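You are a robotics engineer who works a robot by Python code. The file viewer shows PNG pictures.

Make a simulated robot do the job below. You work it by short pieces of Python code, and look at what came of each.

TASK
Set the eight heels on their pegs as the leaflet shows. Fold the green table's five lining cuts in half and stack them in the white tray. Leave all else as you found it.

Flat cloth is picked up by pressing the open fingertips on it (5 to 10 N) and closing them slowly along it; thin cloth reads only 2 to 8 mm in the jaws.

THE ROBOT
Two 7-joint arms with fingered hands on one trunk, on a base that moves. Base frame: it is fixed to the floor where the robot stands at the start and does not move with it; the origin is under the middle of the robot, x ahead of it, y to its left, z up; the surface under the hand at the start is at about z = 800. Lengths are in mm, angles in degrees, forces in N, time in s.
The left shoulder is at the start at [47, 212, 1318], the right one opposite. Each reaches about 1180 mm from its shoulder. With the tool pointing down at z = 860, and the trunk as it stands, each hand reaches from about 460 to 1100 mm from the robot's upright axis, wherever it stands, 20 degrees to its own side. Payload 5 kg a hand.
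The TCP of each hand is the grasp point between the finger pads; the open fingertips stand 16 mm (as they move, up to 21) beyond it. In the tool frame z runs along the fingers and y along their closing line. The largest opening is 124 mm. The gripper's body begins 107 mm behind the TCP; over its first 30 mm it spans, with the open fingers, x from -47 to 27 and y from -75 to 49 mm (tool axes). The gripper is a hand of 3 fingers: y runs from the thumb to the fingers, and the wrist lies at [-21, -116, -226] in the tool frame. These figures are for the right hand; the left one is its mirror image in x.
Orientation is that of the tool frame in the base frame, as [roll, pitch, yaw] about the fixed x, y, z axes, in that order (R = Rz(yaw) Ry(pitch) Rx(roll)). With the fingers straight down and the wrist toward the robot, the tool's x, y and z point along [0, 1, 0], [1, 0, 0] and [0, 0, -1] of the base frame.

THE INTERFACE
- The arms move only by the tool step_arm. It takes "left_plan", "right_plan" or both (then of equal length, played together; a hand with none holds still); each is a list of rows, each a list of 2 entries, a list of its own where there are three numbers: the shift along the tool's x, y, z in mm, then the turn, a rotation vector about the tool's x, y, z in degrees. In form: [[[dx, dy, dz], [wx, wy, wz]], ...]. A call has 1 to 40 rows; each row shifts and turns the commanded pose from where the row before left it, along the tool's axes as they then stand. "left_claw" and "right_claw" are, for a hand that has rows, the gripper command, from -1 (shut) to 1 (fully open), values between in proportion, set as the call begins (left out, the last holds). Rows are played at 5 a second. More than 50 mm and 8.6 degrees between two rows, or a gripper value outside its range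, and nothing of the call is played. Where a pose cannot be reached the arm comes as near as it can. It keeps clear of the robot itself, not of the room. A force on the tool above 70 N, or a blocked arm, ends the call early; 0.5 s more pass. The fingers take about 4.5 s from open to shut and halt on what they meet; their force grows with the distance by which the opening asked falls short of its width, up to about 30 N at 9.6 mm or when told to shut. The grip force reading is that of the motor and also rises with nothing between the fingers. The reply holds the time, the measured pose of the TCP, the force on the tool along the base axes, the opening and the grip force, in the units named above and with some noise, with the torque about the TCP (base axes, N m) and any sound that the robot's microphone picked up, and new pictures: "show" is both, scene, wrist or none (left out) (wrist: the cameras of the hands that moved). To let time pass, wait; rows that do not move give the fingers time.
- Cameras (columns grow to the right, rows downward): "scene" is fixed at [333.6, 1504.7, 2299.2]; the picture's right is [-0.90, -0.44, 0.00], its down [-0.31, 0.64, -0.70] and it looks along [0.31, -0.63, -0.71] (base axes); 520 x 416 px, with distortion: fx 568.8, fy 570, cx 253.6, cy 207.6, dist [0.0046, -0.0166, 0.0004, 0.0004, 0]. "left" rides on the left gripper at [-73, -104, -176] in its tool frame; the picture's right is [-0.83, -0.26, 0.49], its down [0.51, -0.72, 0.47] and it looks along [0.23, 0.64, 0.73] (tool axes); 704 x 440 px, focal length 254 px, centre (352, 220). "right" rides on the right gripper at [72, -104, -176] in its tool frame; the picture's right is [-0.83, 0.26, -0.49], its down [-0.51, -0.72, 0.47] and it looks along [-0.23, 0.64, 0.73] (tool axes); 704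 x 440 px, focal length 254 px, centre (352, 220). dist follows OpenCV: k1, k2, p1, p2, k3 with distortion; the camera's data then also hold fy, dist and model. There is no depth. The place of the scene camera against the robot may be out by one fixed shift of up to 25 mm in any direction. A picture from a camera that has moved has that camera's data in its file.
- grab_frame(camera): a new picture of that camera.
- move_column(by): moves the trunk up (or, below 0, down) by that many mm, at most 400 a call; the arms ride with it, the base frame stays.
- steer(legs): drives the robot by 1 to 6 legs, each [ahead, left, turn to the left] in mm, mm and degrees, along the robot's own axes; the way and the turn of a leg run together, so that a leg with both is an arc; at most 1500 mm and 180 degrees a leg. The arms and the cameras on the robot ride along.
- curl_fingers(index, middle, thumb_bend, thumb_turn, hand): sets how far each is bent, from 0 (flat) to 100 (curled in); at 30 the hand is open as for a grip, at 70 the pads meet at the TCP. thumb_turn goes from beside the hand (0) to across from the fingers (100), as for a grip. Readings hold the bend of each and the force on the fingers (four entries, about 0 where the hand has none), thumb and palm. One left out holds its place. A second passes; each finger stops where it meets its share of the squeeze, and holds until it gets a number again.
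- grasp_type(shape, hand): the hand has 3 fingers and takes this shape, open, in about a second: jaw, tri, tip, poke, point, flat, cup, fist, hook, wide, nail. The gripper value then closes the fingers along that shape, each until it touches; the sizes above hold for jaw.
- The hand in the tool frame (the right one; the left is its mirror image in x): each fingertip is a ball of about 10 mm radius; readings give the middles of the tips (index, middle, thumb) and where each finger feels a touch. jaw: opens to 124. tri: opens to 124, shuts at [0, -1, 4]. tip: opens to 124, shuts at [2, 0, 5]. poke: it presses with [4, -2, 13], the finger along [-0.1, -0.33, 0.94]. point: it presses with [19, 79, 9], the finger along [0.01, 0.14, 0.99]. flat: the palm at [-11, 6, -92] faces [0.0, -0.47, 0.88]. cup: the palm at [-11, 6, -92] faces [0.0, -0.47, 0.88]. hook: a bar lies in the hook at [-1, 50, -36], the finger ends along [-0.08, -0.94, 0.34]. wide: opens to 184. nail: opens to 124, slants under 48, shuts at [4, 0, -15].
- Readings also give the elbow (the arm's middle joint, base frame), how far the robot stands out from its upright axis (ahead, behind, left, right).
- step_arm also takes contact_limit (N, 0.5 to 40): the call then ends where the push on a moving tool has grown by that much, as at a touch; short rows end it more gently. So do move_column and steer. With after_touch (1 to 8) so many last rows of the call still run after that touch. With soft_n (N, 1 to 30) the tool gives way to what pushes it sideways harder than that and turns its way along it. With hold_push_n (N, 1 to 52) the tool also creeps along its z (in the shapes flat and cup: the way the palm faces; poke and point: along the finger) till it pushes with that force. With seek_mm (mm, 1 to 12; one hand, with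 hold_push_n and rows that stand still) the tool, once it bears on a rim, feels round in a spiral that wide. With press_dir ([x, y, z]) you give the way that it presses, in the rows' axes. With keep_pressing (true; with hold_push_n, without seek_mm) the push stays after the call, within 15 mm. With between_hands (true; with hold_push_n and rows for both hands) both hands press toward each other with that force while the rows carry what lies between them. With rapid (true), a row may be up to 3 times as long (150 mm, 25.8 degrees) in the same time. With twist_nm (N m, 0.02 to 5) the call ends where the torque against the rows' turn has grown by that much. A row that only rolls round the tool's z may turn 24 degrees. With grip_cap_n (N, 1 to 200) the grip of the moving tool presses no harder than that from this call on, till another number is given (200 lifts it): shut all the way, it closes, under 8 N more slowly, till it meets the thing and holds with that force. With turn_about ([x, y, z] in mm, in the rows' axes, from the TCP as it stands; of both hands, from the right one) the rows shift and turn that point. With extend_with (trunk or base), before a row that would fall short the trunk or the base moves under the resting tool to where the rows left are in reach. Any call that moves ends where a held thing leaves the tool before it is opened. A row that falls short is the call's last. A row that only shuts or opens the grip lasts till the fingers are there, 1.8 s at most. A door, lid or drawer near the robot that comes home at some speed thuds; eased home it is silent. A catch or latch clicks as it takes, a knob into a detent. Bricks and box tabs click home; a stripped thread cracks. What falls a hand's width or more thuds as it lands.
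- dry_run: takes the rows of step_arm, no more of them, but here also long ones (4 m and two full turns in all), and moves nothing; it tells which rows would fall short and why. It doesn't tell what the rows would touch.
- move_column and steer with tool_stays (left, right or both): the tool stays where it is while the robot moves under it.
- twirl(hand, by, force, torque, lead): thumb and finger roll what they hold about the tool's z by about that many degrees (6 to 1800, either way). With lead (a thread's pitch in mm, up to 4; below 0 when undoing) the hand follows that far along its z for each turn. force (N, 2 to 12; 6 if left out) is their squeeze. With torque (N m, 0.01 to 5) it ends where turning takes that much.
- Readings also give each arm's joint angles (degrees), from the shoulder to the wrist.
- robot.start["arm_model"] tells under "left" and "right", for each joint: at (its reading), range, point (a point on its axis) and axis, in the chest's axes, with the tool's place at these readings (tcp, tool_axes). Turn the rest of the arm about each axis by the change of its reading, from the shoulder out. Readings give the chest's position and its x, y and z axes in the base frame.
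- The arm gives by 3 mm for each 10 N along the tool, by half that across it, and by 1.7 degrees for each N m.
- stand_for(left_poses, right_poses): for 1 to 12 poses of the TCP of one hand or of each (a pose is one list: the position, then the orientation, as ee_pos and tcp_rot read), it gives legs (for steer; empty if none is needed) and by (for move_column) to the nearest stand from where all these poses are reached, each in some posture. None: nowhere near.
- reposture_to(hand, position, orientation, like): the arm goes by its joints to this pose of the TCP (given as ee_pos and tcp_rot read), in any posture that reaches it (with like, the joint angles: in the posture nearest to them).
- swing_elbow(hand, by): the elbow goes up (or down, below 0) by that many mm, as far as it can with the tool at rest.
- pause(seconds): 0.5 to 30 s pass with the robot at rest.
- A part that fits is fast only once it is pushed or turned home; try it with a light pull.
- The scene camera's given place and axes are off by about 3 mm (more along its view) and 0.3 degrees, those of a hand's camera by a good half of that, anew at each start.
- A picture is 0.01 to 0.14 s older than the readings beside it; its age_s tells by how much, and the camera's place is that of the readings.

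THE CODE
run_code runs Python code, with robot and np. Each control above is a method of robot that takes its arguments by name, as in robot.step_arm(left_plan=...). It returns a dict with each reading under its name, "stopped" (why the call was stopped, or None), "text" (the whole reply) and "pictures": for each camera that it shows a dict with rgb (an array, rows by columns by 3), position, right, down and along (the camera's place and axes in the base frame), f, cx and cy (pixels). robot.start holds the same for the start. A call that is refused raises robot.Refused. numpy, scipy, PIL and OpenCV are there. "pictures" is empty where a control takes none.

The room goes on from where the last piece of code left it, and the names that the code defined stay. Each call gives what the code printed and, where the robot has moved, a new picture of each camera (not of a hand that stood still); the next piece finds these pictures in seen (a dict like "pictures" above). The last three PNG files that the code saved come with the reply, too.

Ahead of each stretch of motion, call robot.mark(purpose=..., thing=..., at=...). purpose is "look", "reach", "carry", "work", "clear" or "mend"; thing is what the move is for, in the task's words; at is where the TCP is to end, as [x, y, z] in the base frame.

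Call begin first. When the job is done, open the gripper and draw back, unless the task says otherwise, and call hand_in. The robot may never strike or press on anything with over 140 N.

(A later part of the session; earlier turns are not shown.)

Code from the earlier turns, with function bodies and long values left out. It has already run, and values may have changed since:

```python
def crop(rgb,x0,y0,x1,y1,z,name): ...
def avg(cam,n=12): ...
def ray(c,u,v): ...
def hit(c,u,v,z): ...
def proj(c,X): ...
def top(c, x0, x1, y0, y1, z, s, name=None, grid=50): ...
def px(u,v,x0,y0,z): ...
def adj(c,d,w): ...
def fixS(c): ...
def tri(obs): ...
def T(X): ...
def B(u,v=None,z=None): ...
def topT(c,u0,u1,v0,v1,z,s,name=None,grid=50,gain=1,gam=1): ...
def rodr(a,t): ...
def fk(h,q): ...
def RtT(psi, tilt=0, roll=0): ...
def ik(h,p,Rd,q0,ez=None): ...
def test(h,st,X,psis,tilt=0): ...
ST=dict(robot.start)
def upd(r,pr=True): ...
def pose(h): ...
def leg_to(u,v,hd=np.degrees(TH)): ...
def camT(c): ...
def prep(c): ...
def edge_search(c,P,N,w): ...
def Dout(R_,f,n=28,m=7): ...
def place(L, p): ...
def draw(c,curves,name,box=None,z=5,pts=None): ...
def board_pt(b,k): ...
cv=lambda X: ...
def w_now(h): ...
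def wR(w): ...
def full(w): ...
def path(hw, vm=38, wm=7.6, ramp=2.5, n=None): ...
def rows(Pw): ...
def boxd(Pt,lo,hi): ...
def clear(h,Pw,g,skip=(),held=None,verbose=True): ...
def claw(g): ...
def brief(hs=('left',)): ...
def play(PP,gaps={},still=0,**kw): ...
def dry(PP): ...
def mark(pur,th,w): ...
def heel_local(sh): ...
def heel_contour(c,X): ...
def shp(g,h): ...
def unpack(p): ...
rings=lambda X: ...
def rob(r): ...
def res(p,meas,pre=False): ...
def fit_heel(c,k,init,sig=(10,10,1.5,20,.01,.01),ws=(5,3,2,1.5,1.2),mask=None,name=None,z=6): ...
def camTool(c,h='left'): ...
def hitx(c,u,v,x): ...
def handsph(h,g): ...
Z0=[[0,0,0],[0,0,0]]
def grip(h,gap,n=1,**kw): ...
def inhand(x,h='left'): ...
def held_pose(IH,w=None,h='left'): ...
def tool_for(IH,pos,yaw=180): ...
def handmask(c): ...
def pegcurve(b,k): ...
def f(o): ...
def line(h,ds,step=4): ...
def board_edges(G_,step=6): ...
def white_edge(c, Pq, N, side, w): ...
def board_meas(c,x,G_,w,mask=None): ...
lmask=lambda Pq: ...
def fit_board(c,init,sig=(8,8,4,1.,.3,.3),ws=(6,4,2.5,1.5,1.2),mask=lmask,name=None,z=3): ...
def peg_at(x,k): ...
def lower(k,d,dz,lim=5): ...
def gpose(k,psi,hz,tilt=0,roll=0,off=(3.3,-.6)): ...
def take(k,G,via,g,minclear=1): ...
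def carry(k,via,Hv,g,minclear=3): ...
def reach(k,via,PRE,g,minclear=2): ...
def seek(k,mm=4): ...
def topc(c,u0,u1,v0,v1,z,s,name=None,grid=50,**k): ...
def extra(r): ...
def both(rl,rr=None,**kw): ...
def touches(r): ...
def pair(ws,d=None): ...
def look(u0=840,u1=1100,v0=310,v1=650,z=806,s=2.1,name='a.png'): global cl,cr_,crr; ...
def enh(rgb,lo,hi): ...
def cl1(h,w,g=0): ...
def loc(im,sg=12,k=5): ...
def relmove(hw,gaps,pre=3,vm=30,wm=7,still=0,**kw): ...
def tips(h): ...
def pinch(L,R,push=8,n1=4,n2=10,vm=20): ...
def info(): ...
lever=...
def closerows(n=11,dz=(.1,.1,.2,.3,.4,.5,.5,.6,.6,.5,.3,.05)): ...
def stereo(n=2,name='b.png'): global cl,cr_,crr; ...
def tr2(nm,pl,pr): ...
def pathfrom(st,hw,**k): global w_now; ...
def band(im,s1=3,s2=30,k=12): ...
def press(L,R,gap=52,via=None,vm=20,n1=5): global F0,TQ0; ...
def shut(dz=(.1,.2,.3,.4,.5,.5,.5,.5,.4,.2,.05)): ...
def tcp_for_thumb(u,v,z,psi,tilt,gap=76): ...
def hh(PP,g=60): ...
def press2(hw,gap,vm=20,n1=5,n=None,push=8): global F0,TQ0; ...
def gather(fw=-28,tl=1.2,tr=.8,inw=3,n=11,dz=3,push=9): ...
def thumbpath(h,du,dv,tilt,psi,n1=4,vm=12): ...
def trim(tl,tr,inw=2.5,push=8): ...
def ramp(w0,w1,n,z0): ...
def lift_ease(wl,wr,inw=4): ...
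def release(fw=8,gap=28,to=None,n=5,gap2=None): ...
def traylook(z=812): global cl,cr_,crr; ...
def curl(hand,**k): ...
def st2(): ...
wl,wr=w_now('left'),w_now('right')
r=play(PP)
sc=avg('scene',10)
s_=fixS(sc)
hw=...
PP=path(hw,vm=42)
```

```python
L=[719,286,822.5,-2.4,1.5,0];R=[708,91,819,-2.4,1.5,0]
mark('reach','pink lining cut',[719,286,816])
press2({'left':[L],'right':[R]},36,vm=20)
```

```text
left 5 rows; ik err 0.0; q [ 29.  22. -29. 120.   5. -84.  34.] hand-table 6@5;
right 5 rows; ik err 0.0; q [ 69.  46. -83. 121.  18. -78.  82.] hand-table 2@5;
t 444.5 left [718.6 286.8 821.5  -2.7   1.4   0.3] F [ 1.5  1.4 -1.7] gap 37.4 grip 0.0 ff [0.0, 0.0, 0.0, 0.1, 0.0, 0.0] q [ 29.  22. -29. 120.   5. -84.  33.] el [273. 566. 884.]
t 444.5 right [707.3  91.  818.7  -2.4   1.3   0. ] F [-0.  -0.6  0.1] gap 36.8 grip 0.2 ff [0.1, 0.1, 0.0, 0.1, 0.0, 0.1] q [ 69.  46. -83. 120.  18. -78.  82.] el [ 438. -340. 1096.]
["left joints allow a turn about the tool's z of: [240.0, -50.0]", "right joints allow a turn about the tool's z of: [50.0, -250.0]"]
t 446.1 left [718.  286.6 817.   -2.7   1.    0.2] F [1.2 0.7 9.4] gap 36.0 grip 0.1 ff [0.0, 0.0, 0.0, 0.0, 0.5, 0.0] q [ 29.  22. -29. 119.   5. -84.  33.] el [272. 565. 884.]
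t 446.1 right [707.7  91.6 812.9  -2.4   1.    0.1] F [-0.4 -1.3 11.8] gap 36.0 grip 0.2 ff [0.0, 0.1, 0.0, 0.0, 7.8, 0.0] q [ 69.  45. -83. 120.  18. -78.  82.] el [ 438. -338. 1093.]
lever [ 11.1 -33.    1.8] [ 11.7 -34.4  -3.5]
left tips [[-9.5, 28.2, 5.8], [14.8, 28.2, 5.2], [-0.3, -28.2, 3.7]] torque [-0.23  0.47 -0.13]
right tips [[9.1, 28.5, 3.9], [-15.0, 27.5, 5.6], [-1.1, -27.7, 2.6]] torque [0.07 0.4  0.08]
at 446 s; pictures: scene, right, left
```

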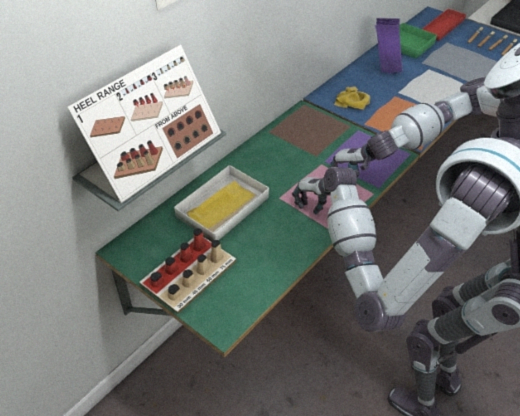

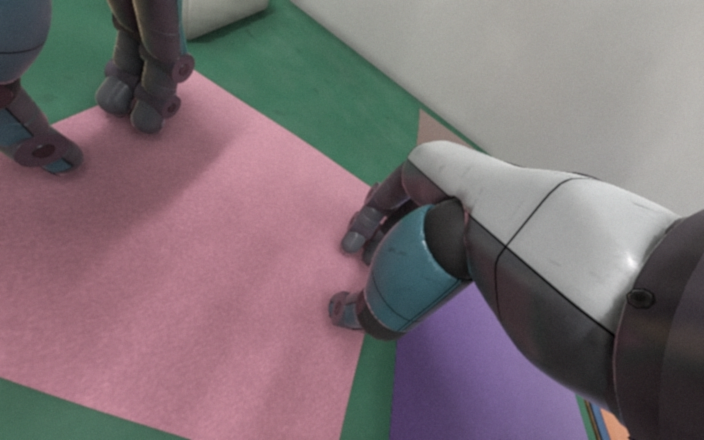

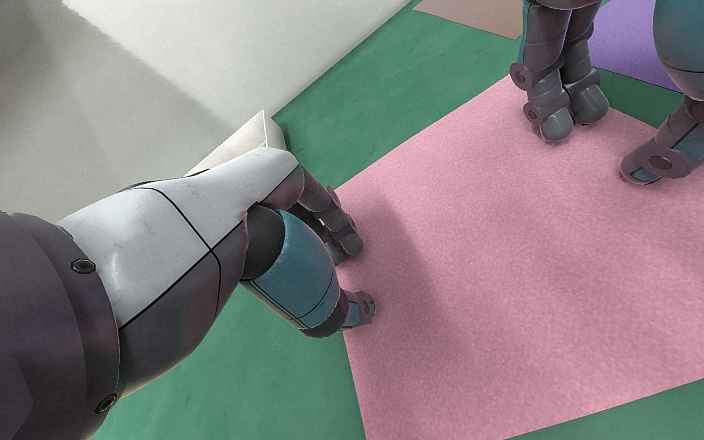

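```python
mark('work','pink lining cut',[719,286,816])
trim(-2.3,-2.3,inw=0,push=9);info()
```

```text
t 446.8 left [719.6 286.9 816.1  -2.8  -0.7  -0.2] F [3.3 0.5 6.2] gap 36.0 grip 0.1 ff [0.1, 0.1, 0.0, 0.0, 0.0, 0.1] q [ 30.  22. -29. 118.   7. -85.  33.] el [278. 564. 884.]
t 446.8 right [708.7  91.  812.   -2.3  -0.9  -0.2] F [ 0.6 -1.1  7.5] gap 34.8 grip 0.1 ff [0.0, 0.0, 0.0, 0.0, 1.6, 0.0] q [ 69.  45. -82. 119.  20. -78.  81.] el [ 442. -336. 1095.]
lever [ 7.9 -8.9 -1. ] [ 7.4 -2.3 -2. ]
left tips [[-9.0, 27.2, 4.1], [15.0, 26.9, 4.7], [-0.1, -29.1, 3.8]] torque [-0.26  0.17 -0.17]
right tips [[8.1, 27.3, 5.1], [-15.0, 27.5, 5.6], [0.9, -27.6, 4.1]] torque [0.1  0.02 0.1 ]
at 447 s; pictures: scene
```

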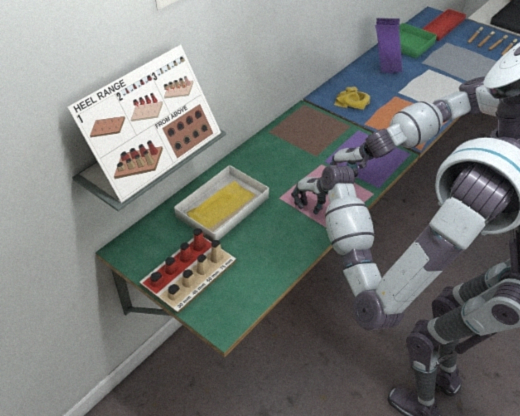

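```python
both([Z0],hold_push_n=9,left_claw=claw(18),right_claw=claw(18),grip_cap_n=22);print('lever',lever('left'),lever('right'));info()
look(560,880,30,360,802,2.4);stereo(2)
```

```text
STOPPED: stopped in row 1 (right hand): the held thing left the tool; the commanded pose is now the measured one
t 448.3 left [721.3 286.5 816.6  -2.6   0.1  -0.1] F [ 1.3  1.5 -1.5] gap 15.1 grip 22.0 ff [0.0, 0.0, 0.1, 0.0, 0.1, 0.0] q [ 30.  22. -29. 118.   6. -84.  33.] el [276. 564. 884.]
t 448.3 right [708.9  90.4 810.8  -2.5  -0.6   0. ] F [ 0.3 -0.7  0. ] gap 14.8 grip 20.5 ff [0.0, 0.0, 0.0, 0.0, 0.1, 0.1] q [ 69.  45. -82. 119.  20. -78.  81.] el [ 439. -337. 1093.]
['stopped in row 1 (right hand): the held thing left the tool; the commanded pose is now the measured one']
lever [  0.2 -48.4 -12.4] [ -0.1 484.3 124.3]
left tips [[-8.3, 11.5, 1.8], [14.6, 11.6, 2.3], [-1.1, -3.0, -1.9]] torque [-0.26  0.11 -0.17]
right tips [[8.9, 14.0, 3.2], [-15.2, 16.4, 4.4], [1.6, -8.8, 1.0]] torque [0.1  0.05 0.07]
at 448 s; pictures: scene, right, left, a.png, b.png
```

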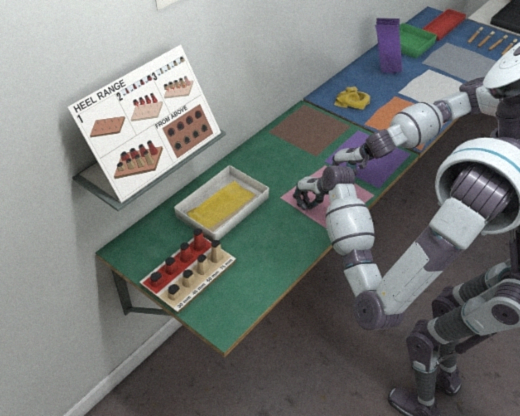

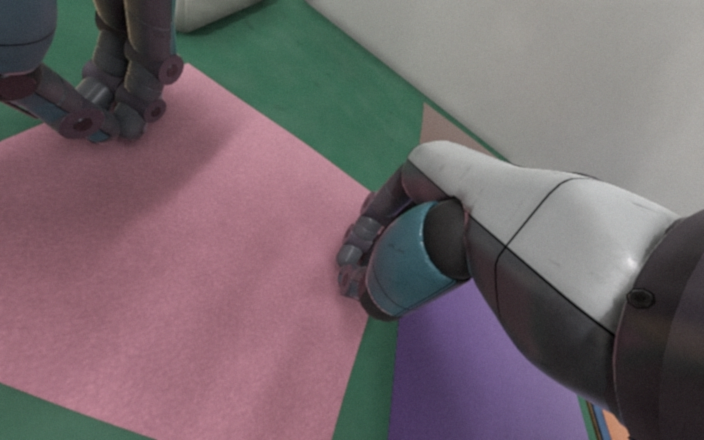

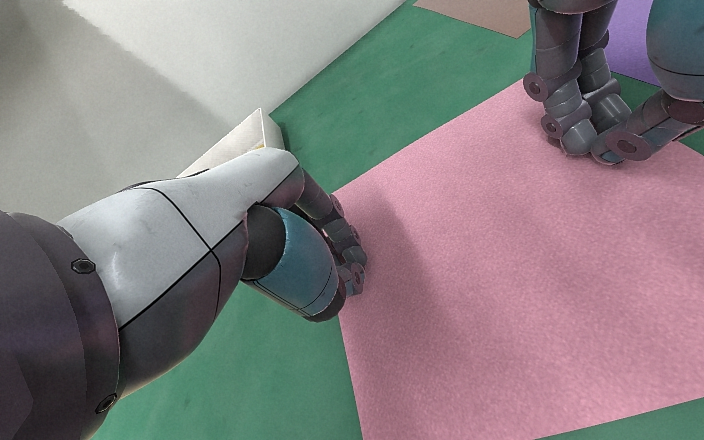

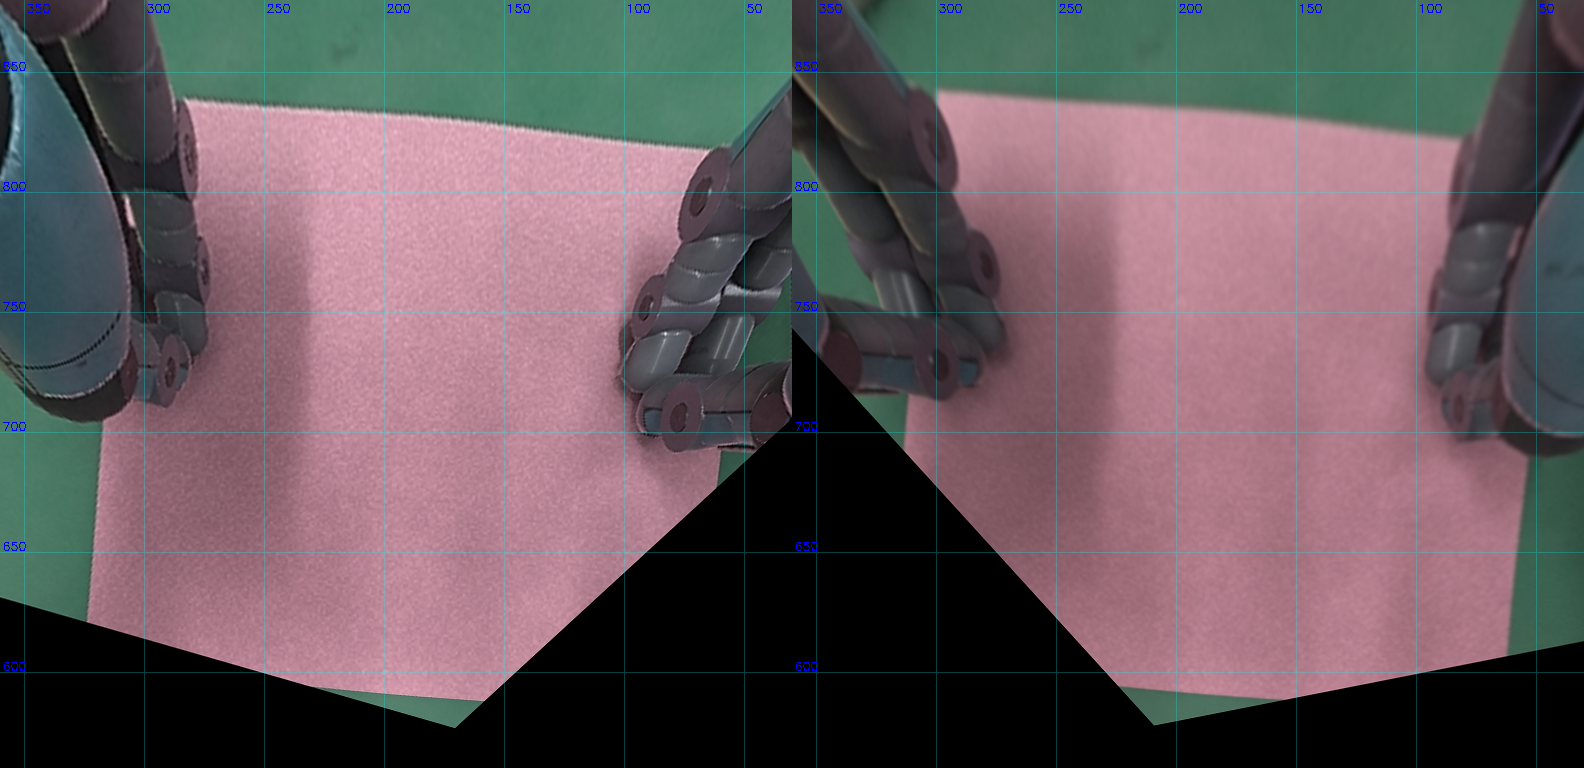

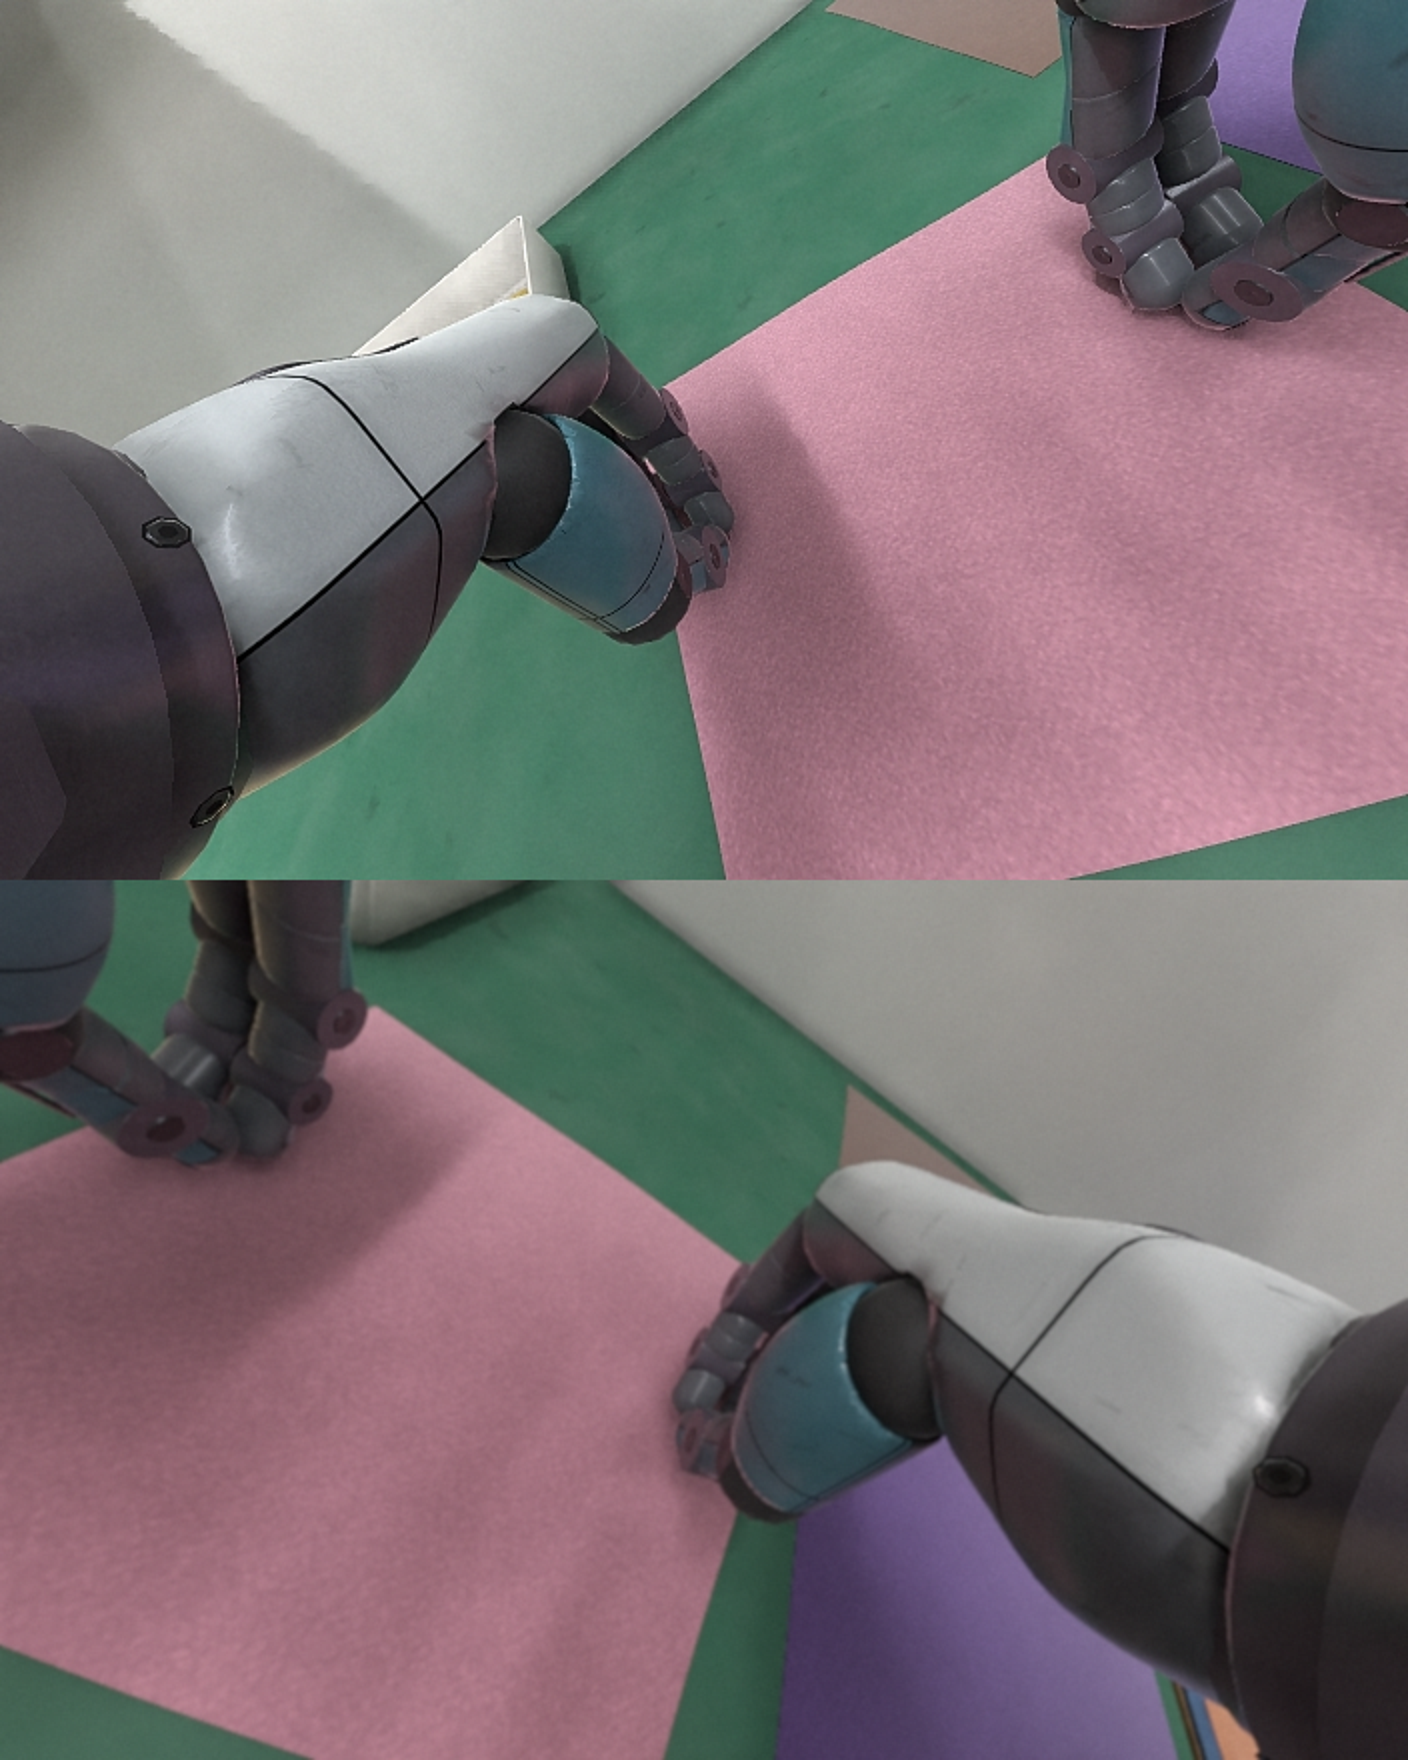

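```python
mark('mend','pink lining cut',[718,286,816])
wl,wr=w_now('left'),w_now('right')
both(rows(np.array([wl,wl+[0,0,8,0,0,0],wl+[0,0,14,0,0,0]])),rows(np.array([wr,wr+[0,0,8,0,0,0],wr+[0,0,16,0,0,0]])))
L=[718,286,826,-2.6,-0.3,0];R=[704,91,822.6,-2.6,-0.6,0]
PP=path({'left':[L],'right':[R]},n=8)
play(PP,gaps={'left':76,'right':76},still=2);info()
look(560,880,30,360,802,2.4)
```

```text
t 449.3 left [722.1 286.4 829.8  -2.6   0.   -0.1] F [ 1.3  1.3 -2. ] gap 17.1 grip 0.0 ff [0.0, 0.1, 0.0, 0.0, 0.1, 0.0] q [ 30.  22. -29. 119.   6. -86.  33.] el [283. 562. 885.]
t 449.3 right [709.6  91.3 825.7  -2.5  -0.7   0. ] F [ 0.2 -0.6 -0.1] gap 17.7 grip 0.0 ff [0.0, 0.0, 0.0, 0.0, 0.0, 0.0] q [ 70.  45. -81. 120.  21. -79.  81.] el [ 441. -338. 1098.]
t 452.7 left [718.7 285.9 825.6  -2.6  -0.1  -0.1] F [ 1.7  1.2 -1.7] gap 73.7 grip 0.1 ff [0.0, 0.0, 0.1, 0.1, 0.0, 0.0] q [ 30.  22. -29. 119.   6. -86.  33.] el [279. 563. 884.]
t 452.7 right [704.2  90.4 822.5  -2.5  -0.7   0. ] F [-0.1 -0.4 -0.1] gap 74.8 grip 0.0 ff [0.0, 0.0, 0.0, 0.1, 0.1, 0.0] q [ 69.  46. -81. 121.  21. -79.  81.] el [ 438. -340. 1096.]
["left joints allow a turn about the tool's z of: [240.0, -50.0]", "right joints allow a turn about the tool's z of: [90.0, -250.0]"]
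left tips [[-8.9, 47.9, 5.0], [15.5, 47.8, 4.2], [0.1, -49.4, 3.9]] torque [-0.23  0.14 -0.15]
right tips [[7.8, 46.4, 4.4], [-14.8, 47.1, 5.2], [0.0, -48.6, 4.2]] torque [ 0.08 -0.01  0.03]
at 453 s; pictures: scene, right, left, a.png
```

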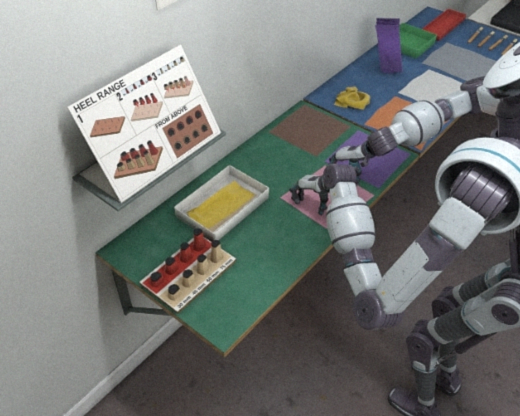

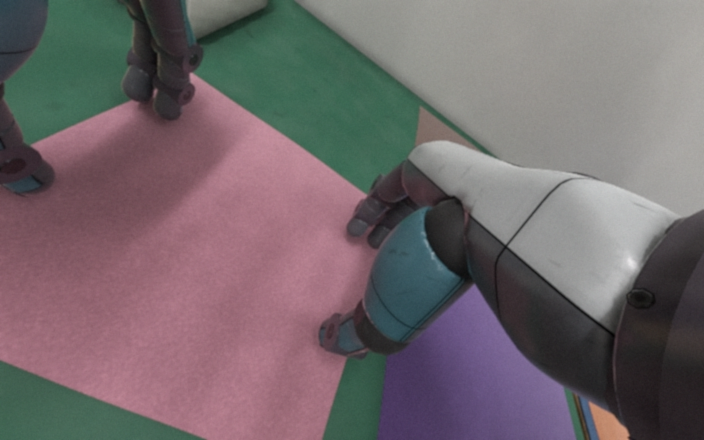

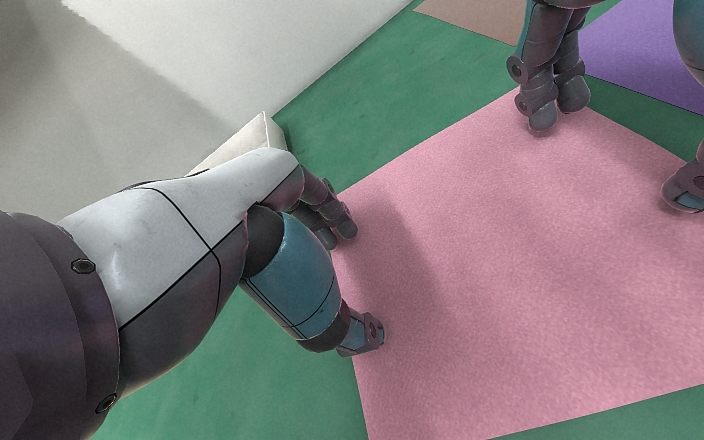

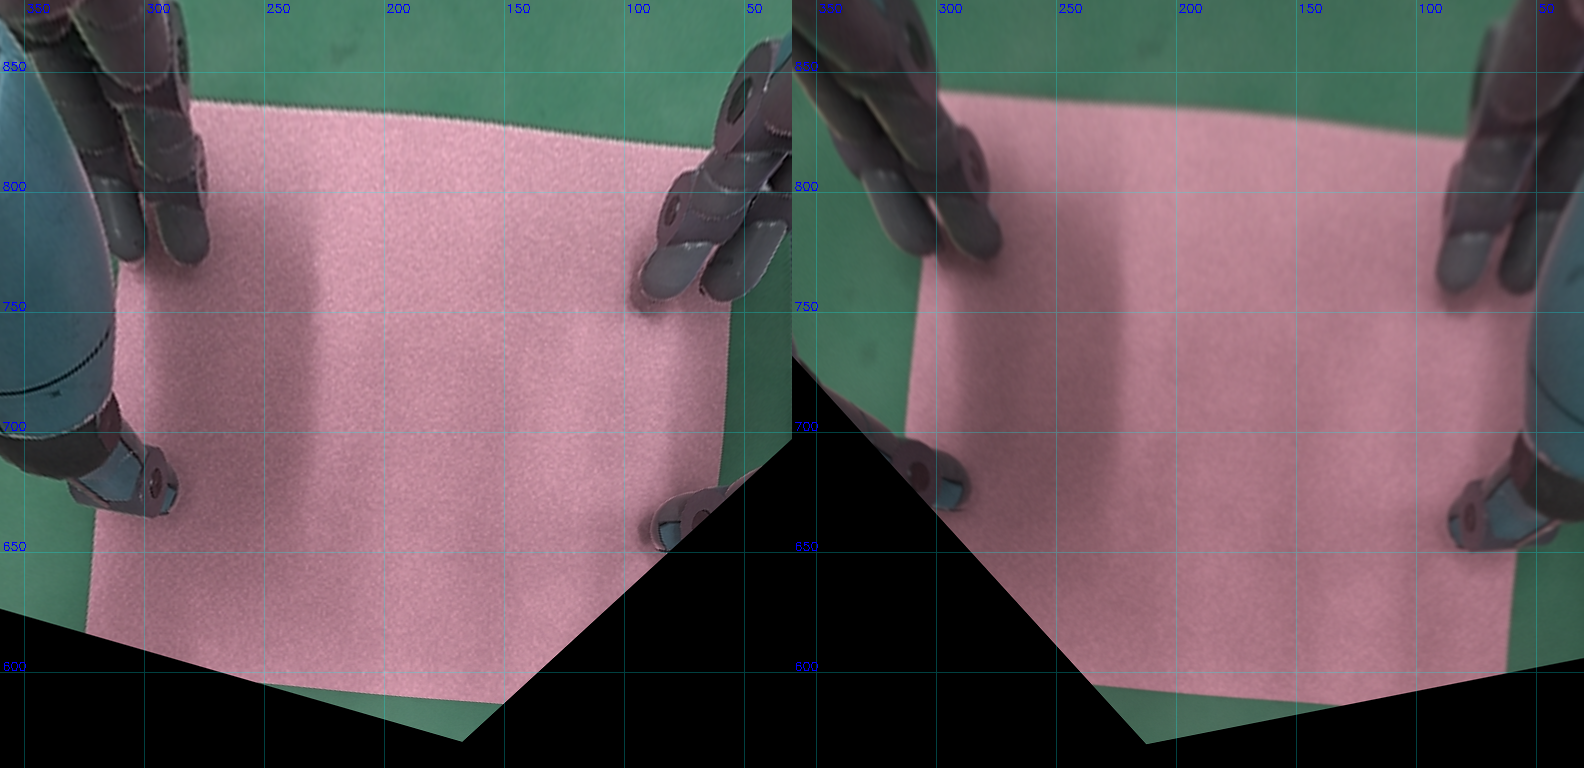

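```python
L=[718,286,820.5,-4,-0.3,0];R=[699.5,92.5,817,-4,-0.7,0]
mark('reach','pink lining cut',[718,286,816])
press2({'left':[L],'right':[R]},76,n=3,n1=4,push=8)
```

```text
left 3 rows; ik err 0.0; q [ 30.  22. -29. 119.   7. -85.  32.] hand-table 4@3;
right 3 rows; ik err 0.0; q [ 68.  45. -82. 121.  20. -80.  83.] hand-table 0@3;
t 453.7 left [717.3 286.3 821.1  -4.   -0.3   0.2] F [ 1.3  1.4 -1.8] gap 74.2 grip 0.1 ff [0.0, 0.0, 0.0, 0.0, 0.1, 0.0] q [ 30.  22. -29. 119.   7. -85.  32.] el [278. 566. 885.]
t 453.7 right [699.8  92.1 817.   -4.1  -0.7   0.1] F [ 0.2 -0.6 -0.2] gap 74.8 grip 0.1 ff [0.0, 0.0, 0.0, 0.1, 0.0, 0.0] q [ 68.  45. -81. 121.  20. -80.  82.] el [ 438. -336. 1090.]
["left joints allow a turn about the tool's z of: [240.0, -50.0]", "right joints allow a turn about the tool's z of: [90.0, -250.0]"]
t 455.0 left [717.6 286.2 815.6  -3.9   0.    0.1] F [ 2.4  1.6 11.2] gap 75.4 grip 0.1 ff [0.7, 0.1, 0.0, 0.1, 0.0, 0.1] q [ 29.  22. -29. 118.   6. -84.  32.] el [275. 565. 884.]
t 455.0 right [699.   92.8 811.5  -4.1  -0.1   0. ] F [ 0.9 -0.5 10.6] gap 75.4 grip 0.0 ff [0.0, 0.0, 0.0, 0.1, 0.4, 0.0] q [ 68.  45. -82. 120.  18. -80.  83.] el [ 436. -334. 1086.]
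lever [13.  -4.3  7.6] [ 10.8  12.5 -18.8]
left tips [[-7.7, 46.9, 5.4], [17.1, 48.0, 4.5], [-0.9, -48.5, 2.7]] torque [-0.15  0.15 -0.1 ]
right tips [[7.8, 46.4, 4.4], [-16.5, 46.6, 3.9], [-0.9, -49.5, 3.9]] torque [-0.11 -0.1   0.04]
at 455 s; pictures: scene, right, left
```

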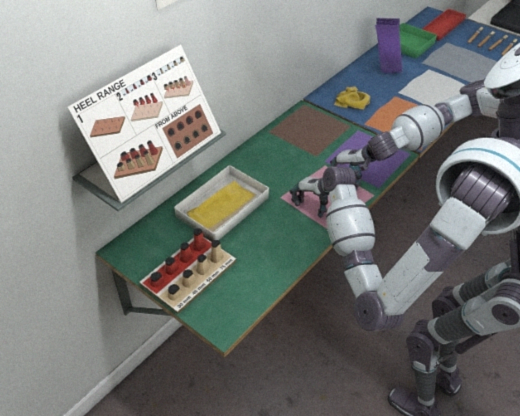

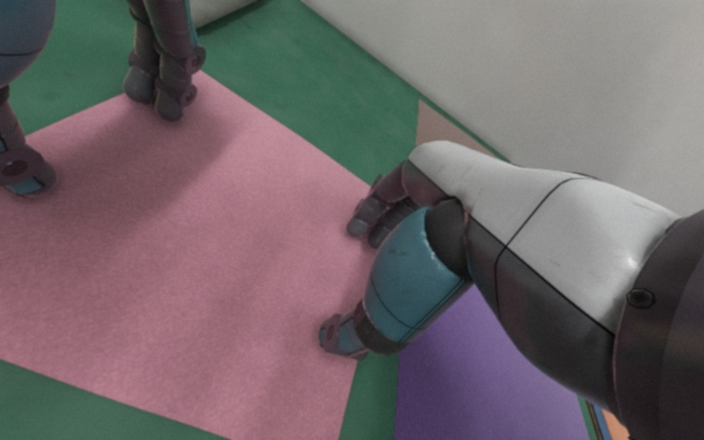

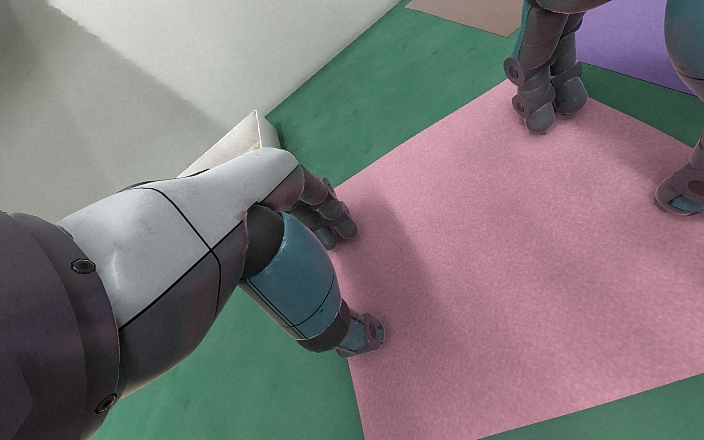

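```python
mark('work','pink lining cut',[718,286,816])
both([Z0],hold_push_n=8,left_claw=claw(54),right_claw=claw(54));print('lever',lever('left'),lever('right'));info()
look(560,880,30,360,802,2.4);stereo(2)
```

```text
t 457.4 left [718.  285.4 814.8  -3.9  -0.1   0. ] F [3.2 0.8 5.6] gap 39.7 grip 5.9 ff [0.0, 0.0, 0.0, 0.1, 0.0, 0.0] q [ 29.  22. -29. 118.   6. -84.  32.] el [274. 565. 884.]
t 457.4 right [701.7  92.7 811.6  -4.    0.2  -0.1] F [ 5.1 -0.5 10.9] gap 37.1 grip 1.5 ff [0.0, 0.0, 0.1, 0.0, 0.5, 0.0] q [ 68.  45. -82. 120.  18. -80.  83.] el [ 436. -334. 1086.]
lever [ 7.4 28.2 -1.1] [ 11.1  26.5 -16.4]
left tips [[-7.8, 20.5, 2.7], [16.1, 33.4, 3.6], [-1.4, -18.9, 1.8]] torque [-0.26 -0.12 -0.1 ]
right tips [[8.1, 22.1, 4.0], [-15.5, 36.3, 4.8], [1.1, -23.3, 2.2]] torque [-0.09 -0.26  0.07]
at 458 s; pictures: scene, right, left, a.png, b.png
```

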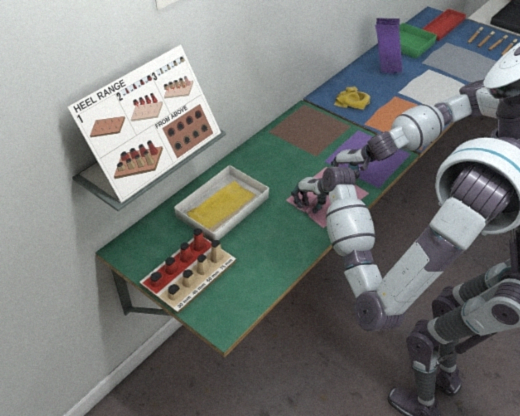

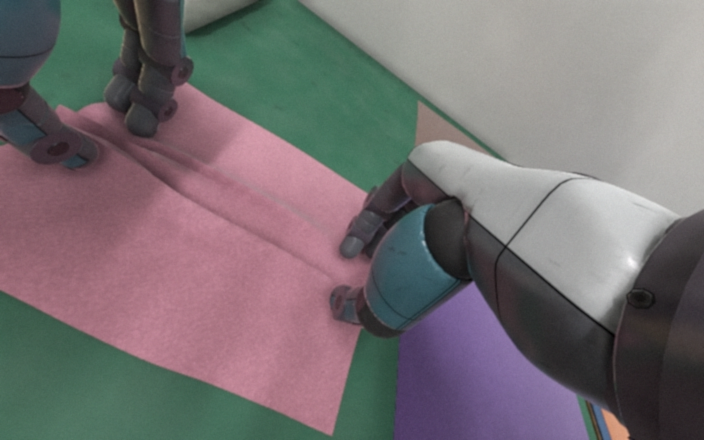

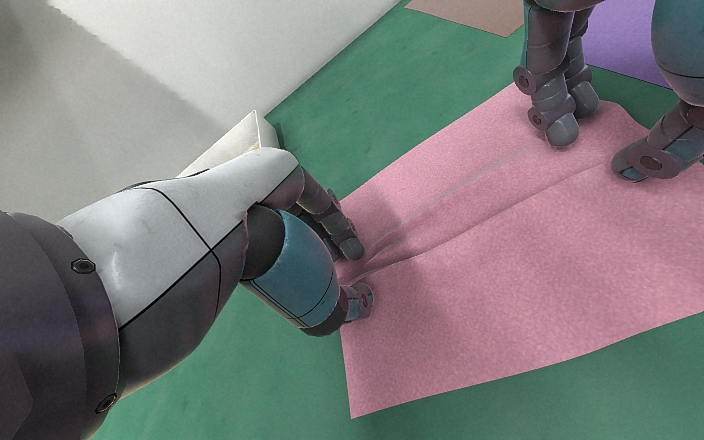

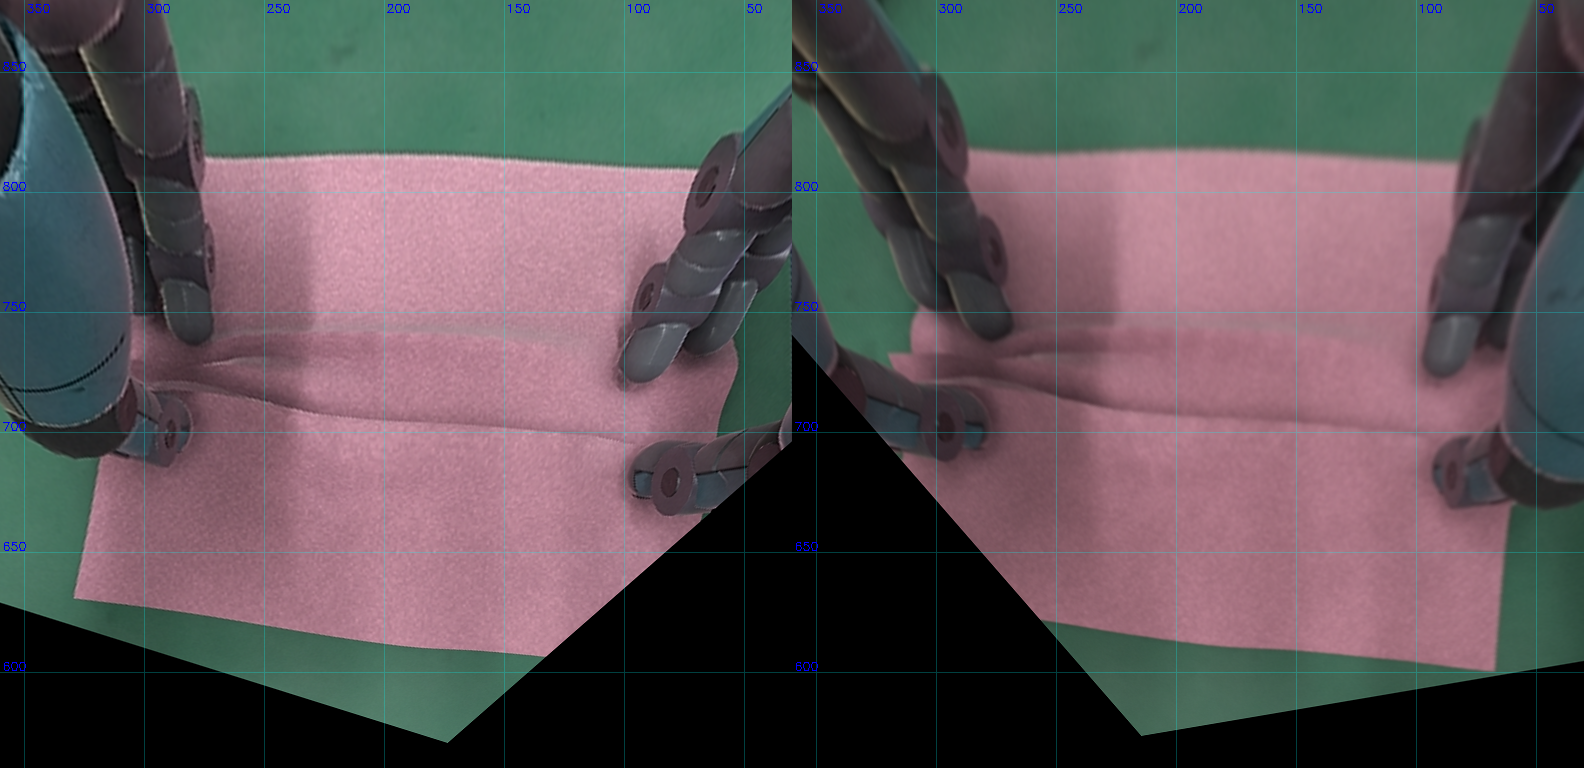

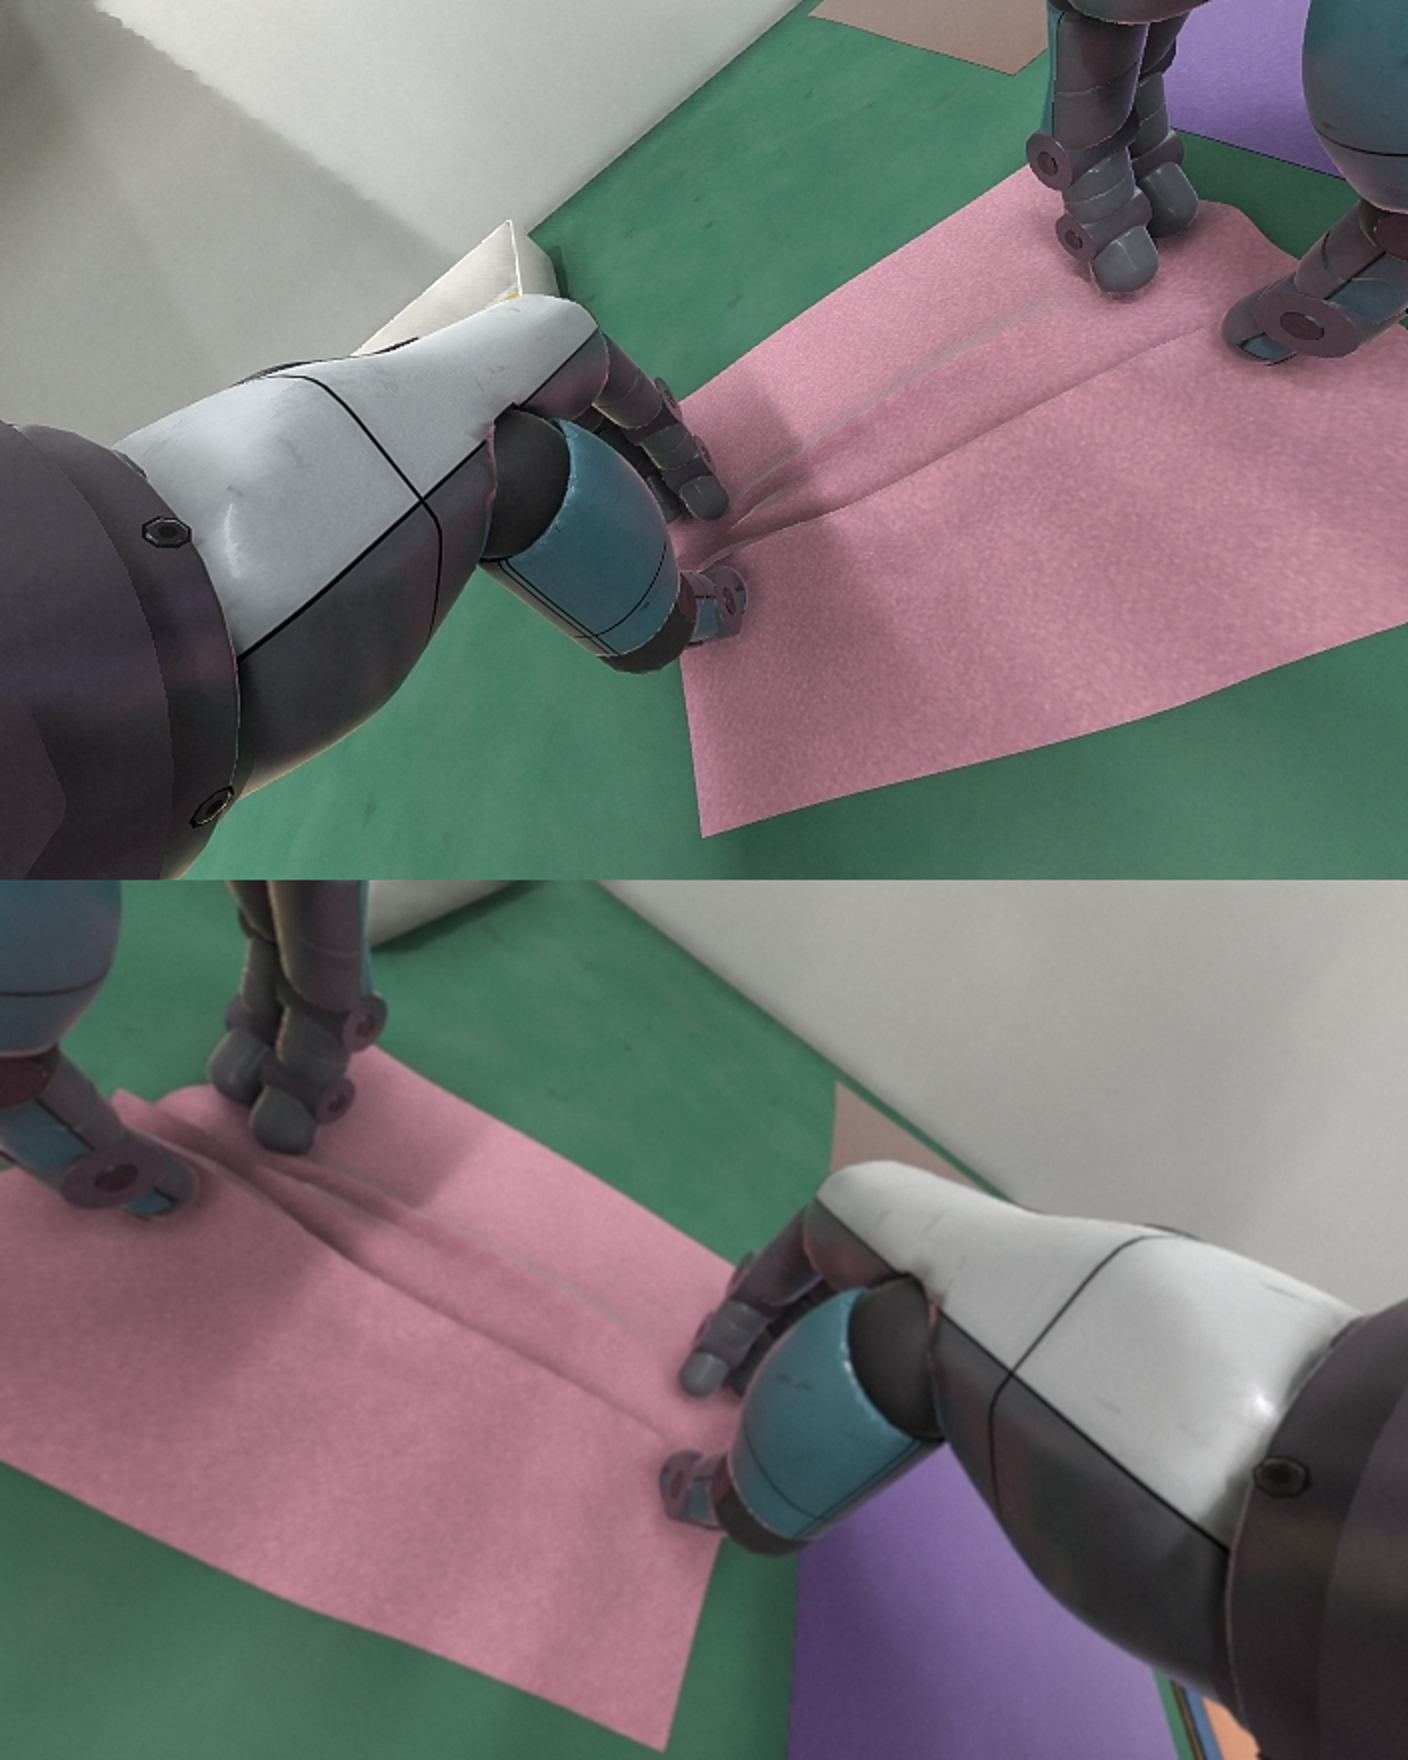

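```python
both([Z0],hold_push_n=8,left_claw=claw(26),right_claw=claw(26));print('lever',lever('left'),lever('right'));info()
look(560,880,30,360,802,2.4);stereo(2)
```

```text
t 458.5 left [718.9 286.1 814.3  -3.9  -0.1  -0.1] F [ 5.2 -0.   5.4] gap 21.5 grip 5.5 ff [0.0, 0.1, 0.0, 0.1, 0.0, 0.1] q [ 29.  22. -29. 118.   7. -84.  32.] el [274. 565. 884.]
t 458.5 right [700.   93.4 810.2  -3.9  -0.4   0.1] F [1.4 1.3 4.5] gap 22.6 grip 8.6 ff [0.0, 0.0, 0.1, 0.1, 0.0, 0.0] q [ 68.  45. -81. 120.  18. -80.  82.] el [ 435. -334. 1085.]
lever [ 7.2 12.5  1.8] [ 4.7  1.6 -6.2]
left tips [[-8.5, 13.2, 3.2], [16.0, 21.3, 2.4], [-1.6, -7.9, 0.5]] torque [-0.24  0.   -0.06]
right tips [[9.3, 10.7, 2.5], [-16.2, 22.5, 3.4], [2.2, -7.2, -1.5]] torque [0.07 0.03 0.07]
at 459 s; pictures: scene, right, left, a.png, b.png
```

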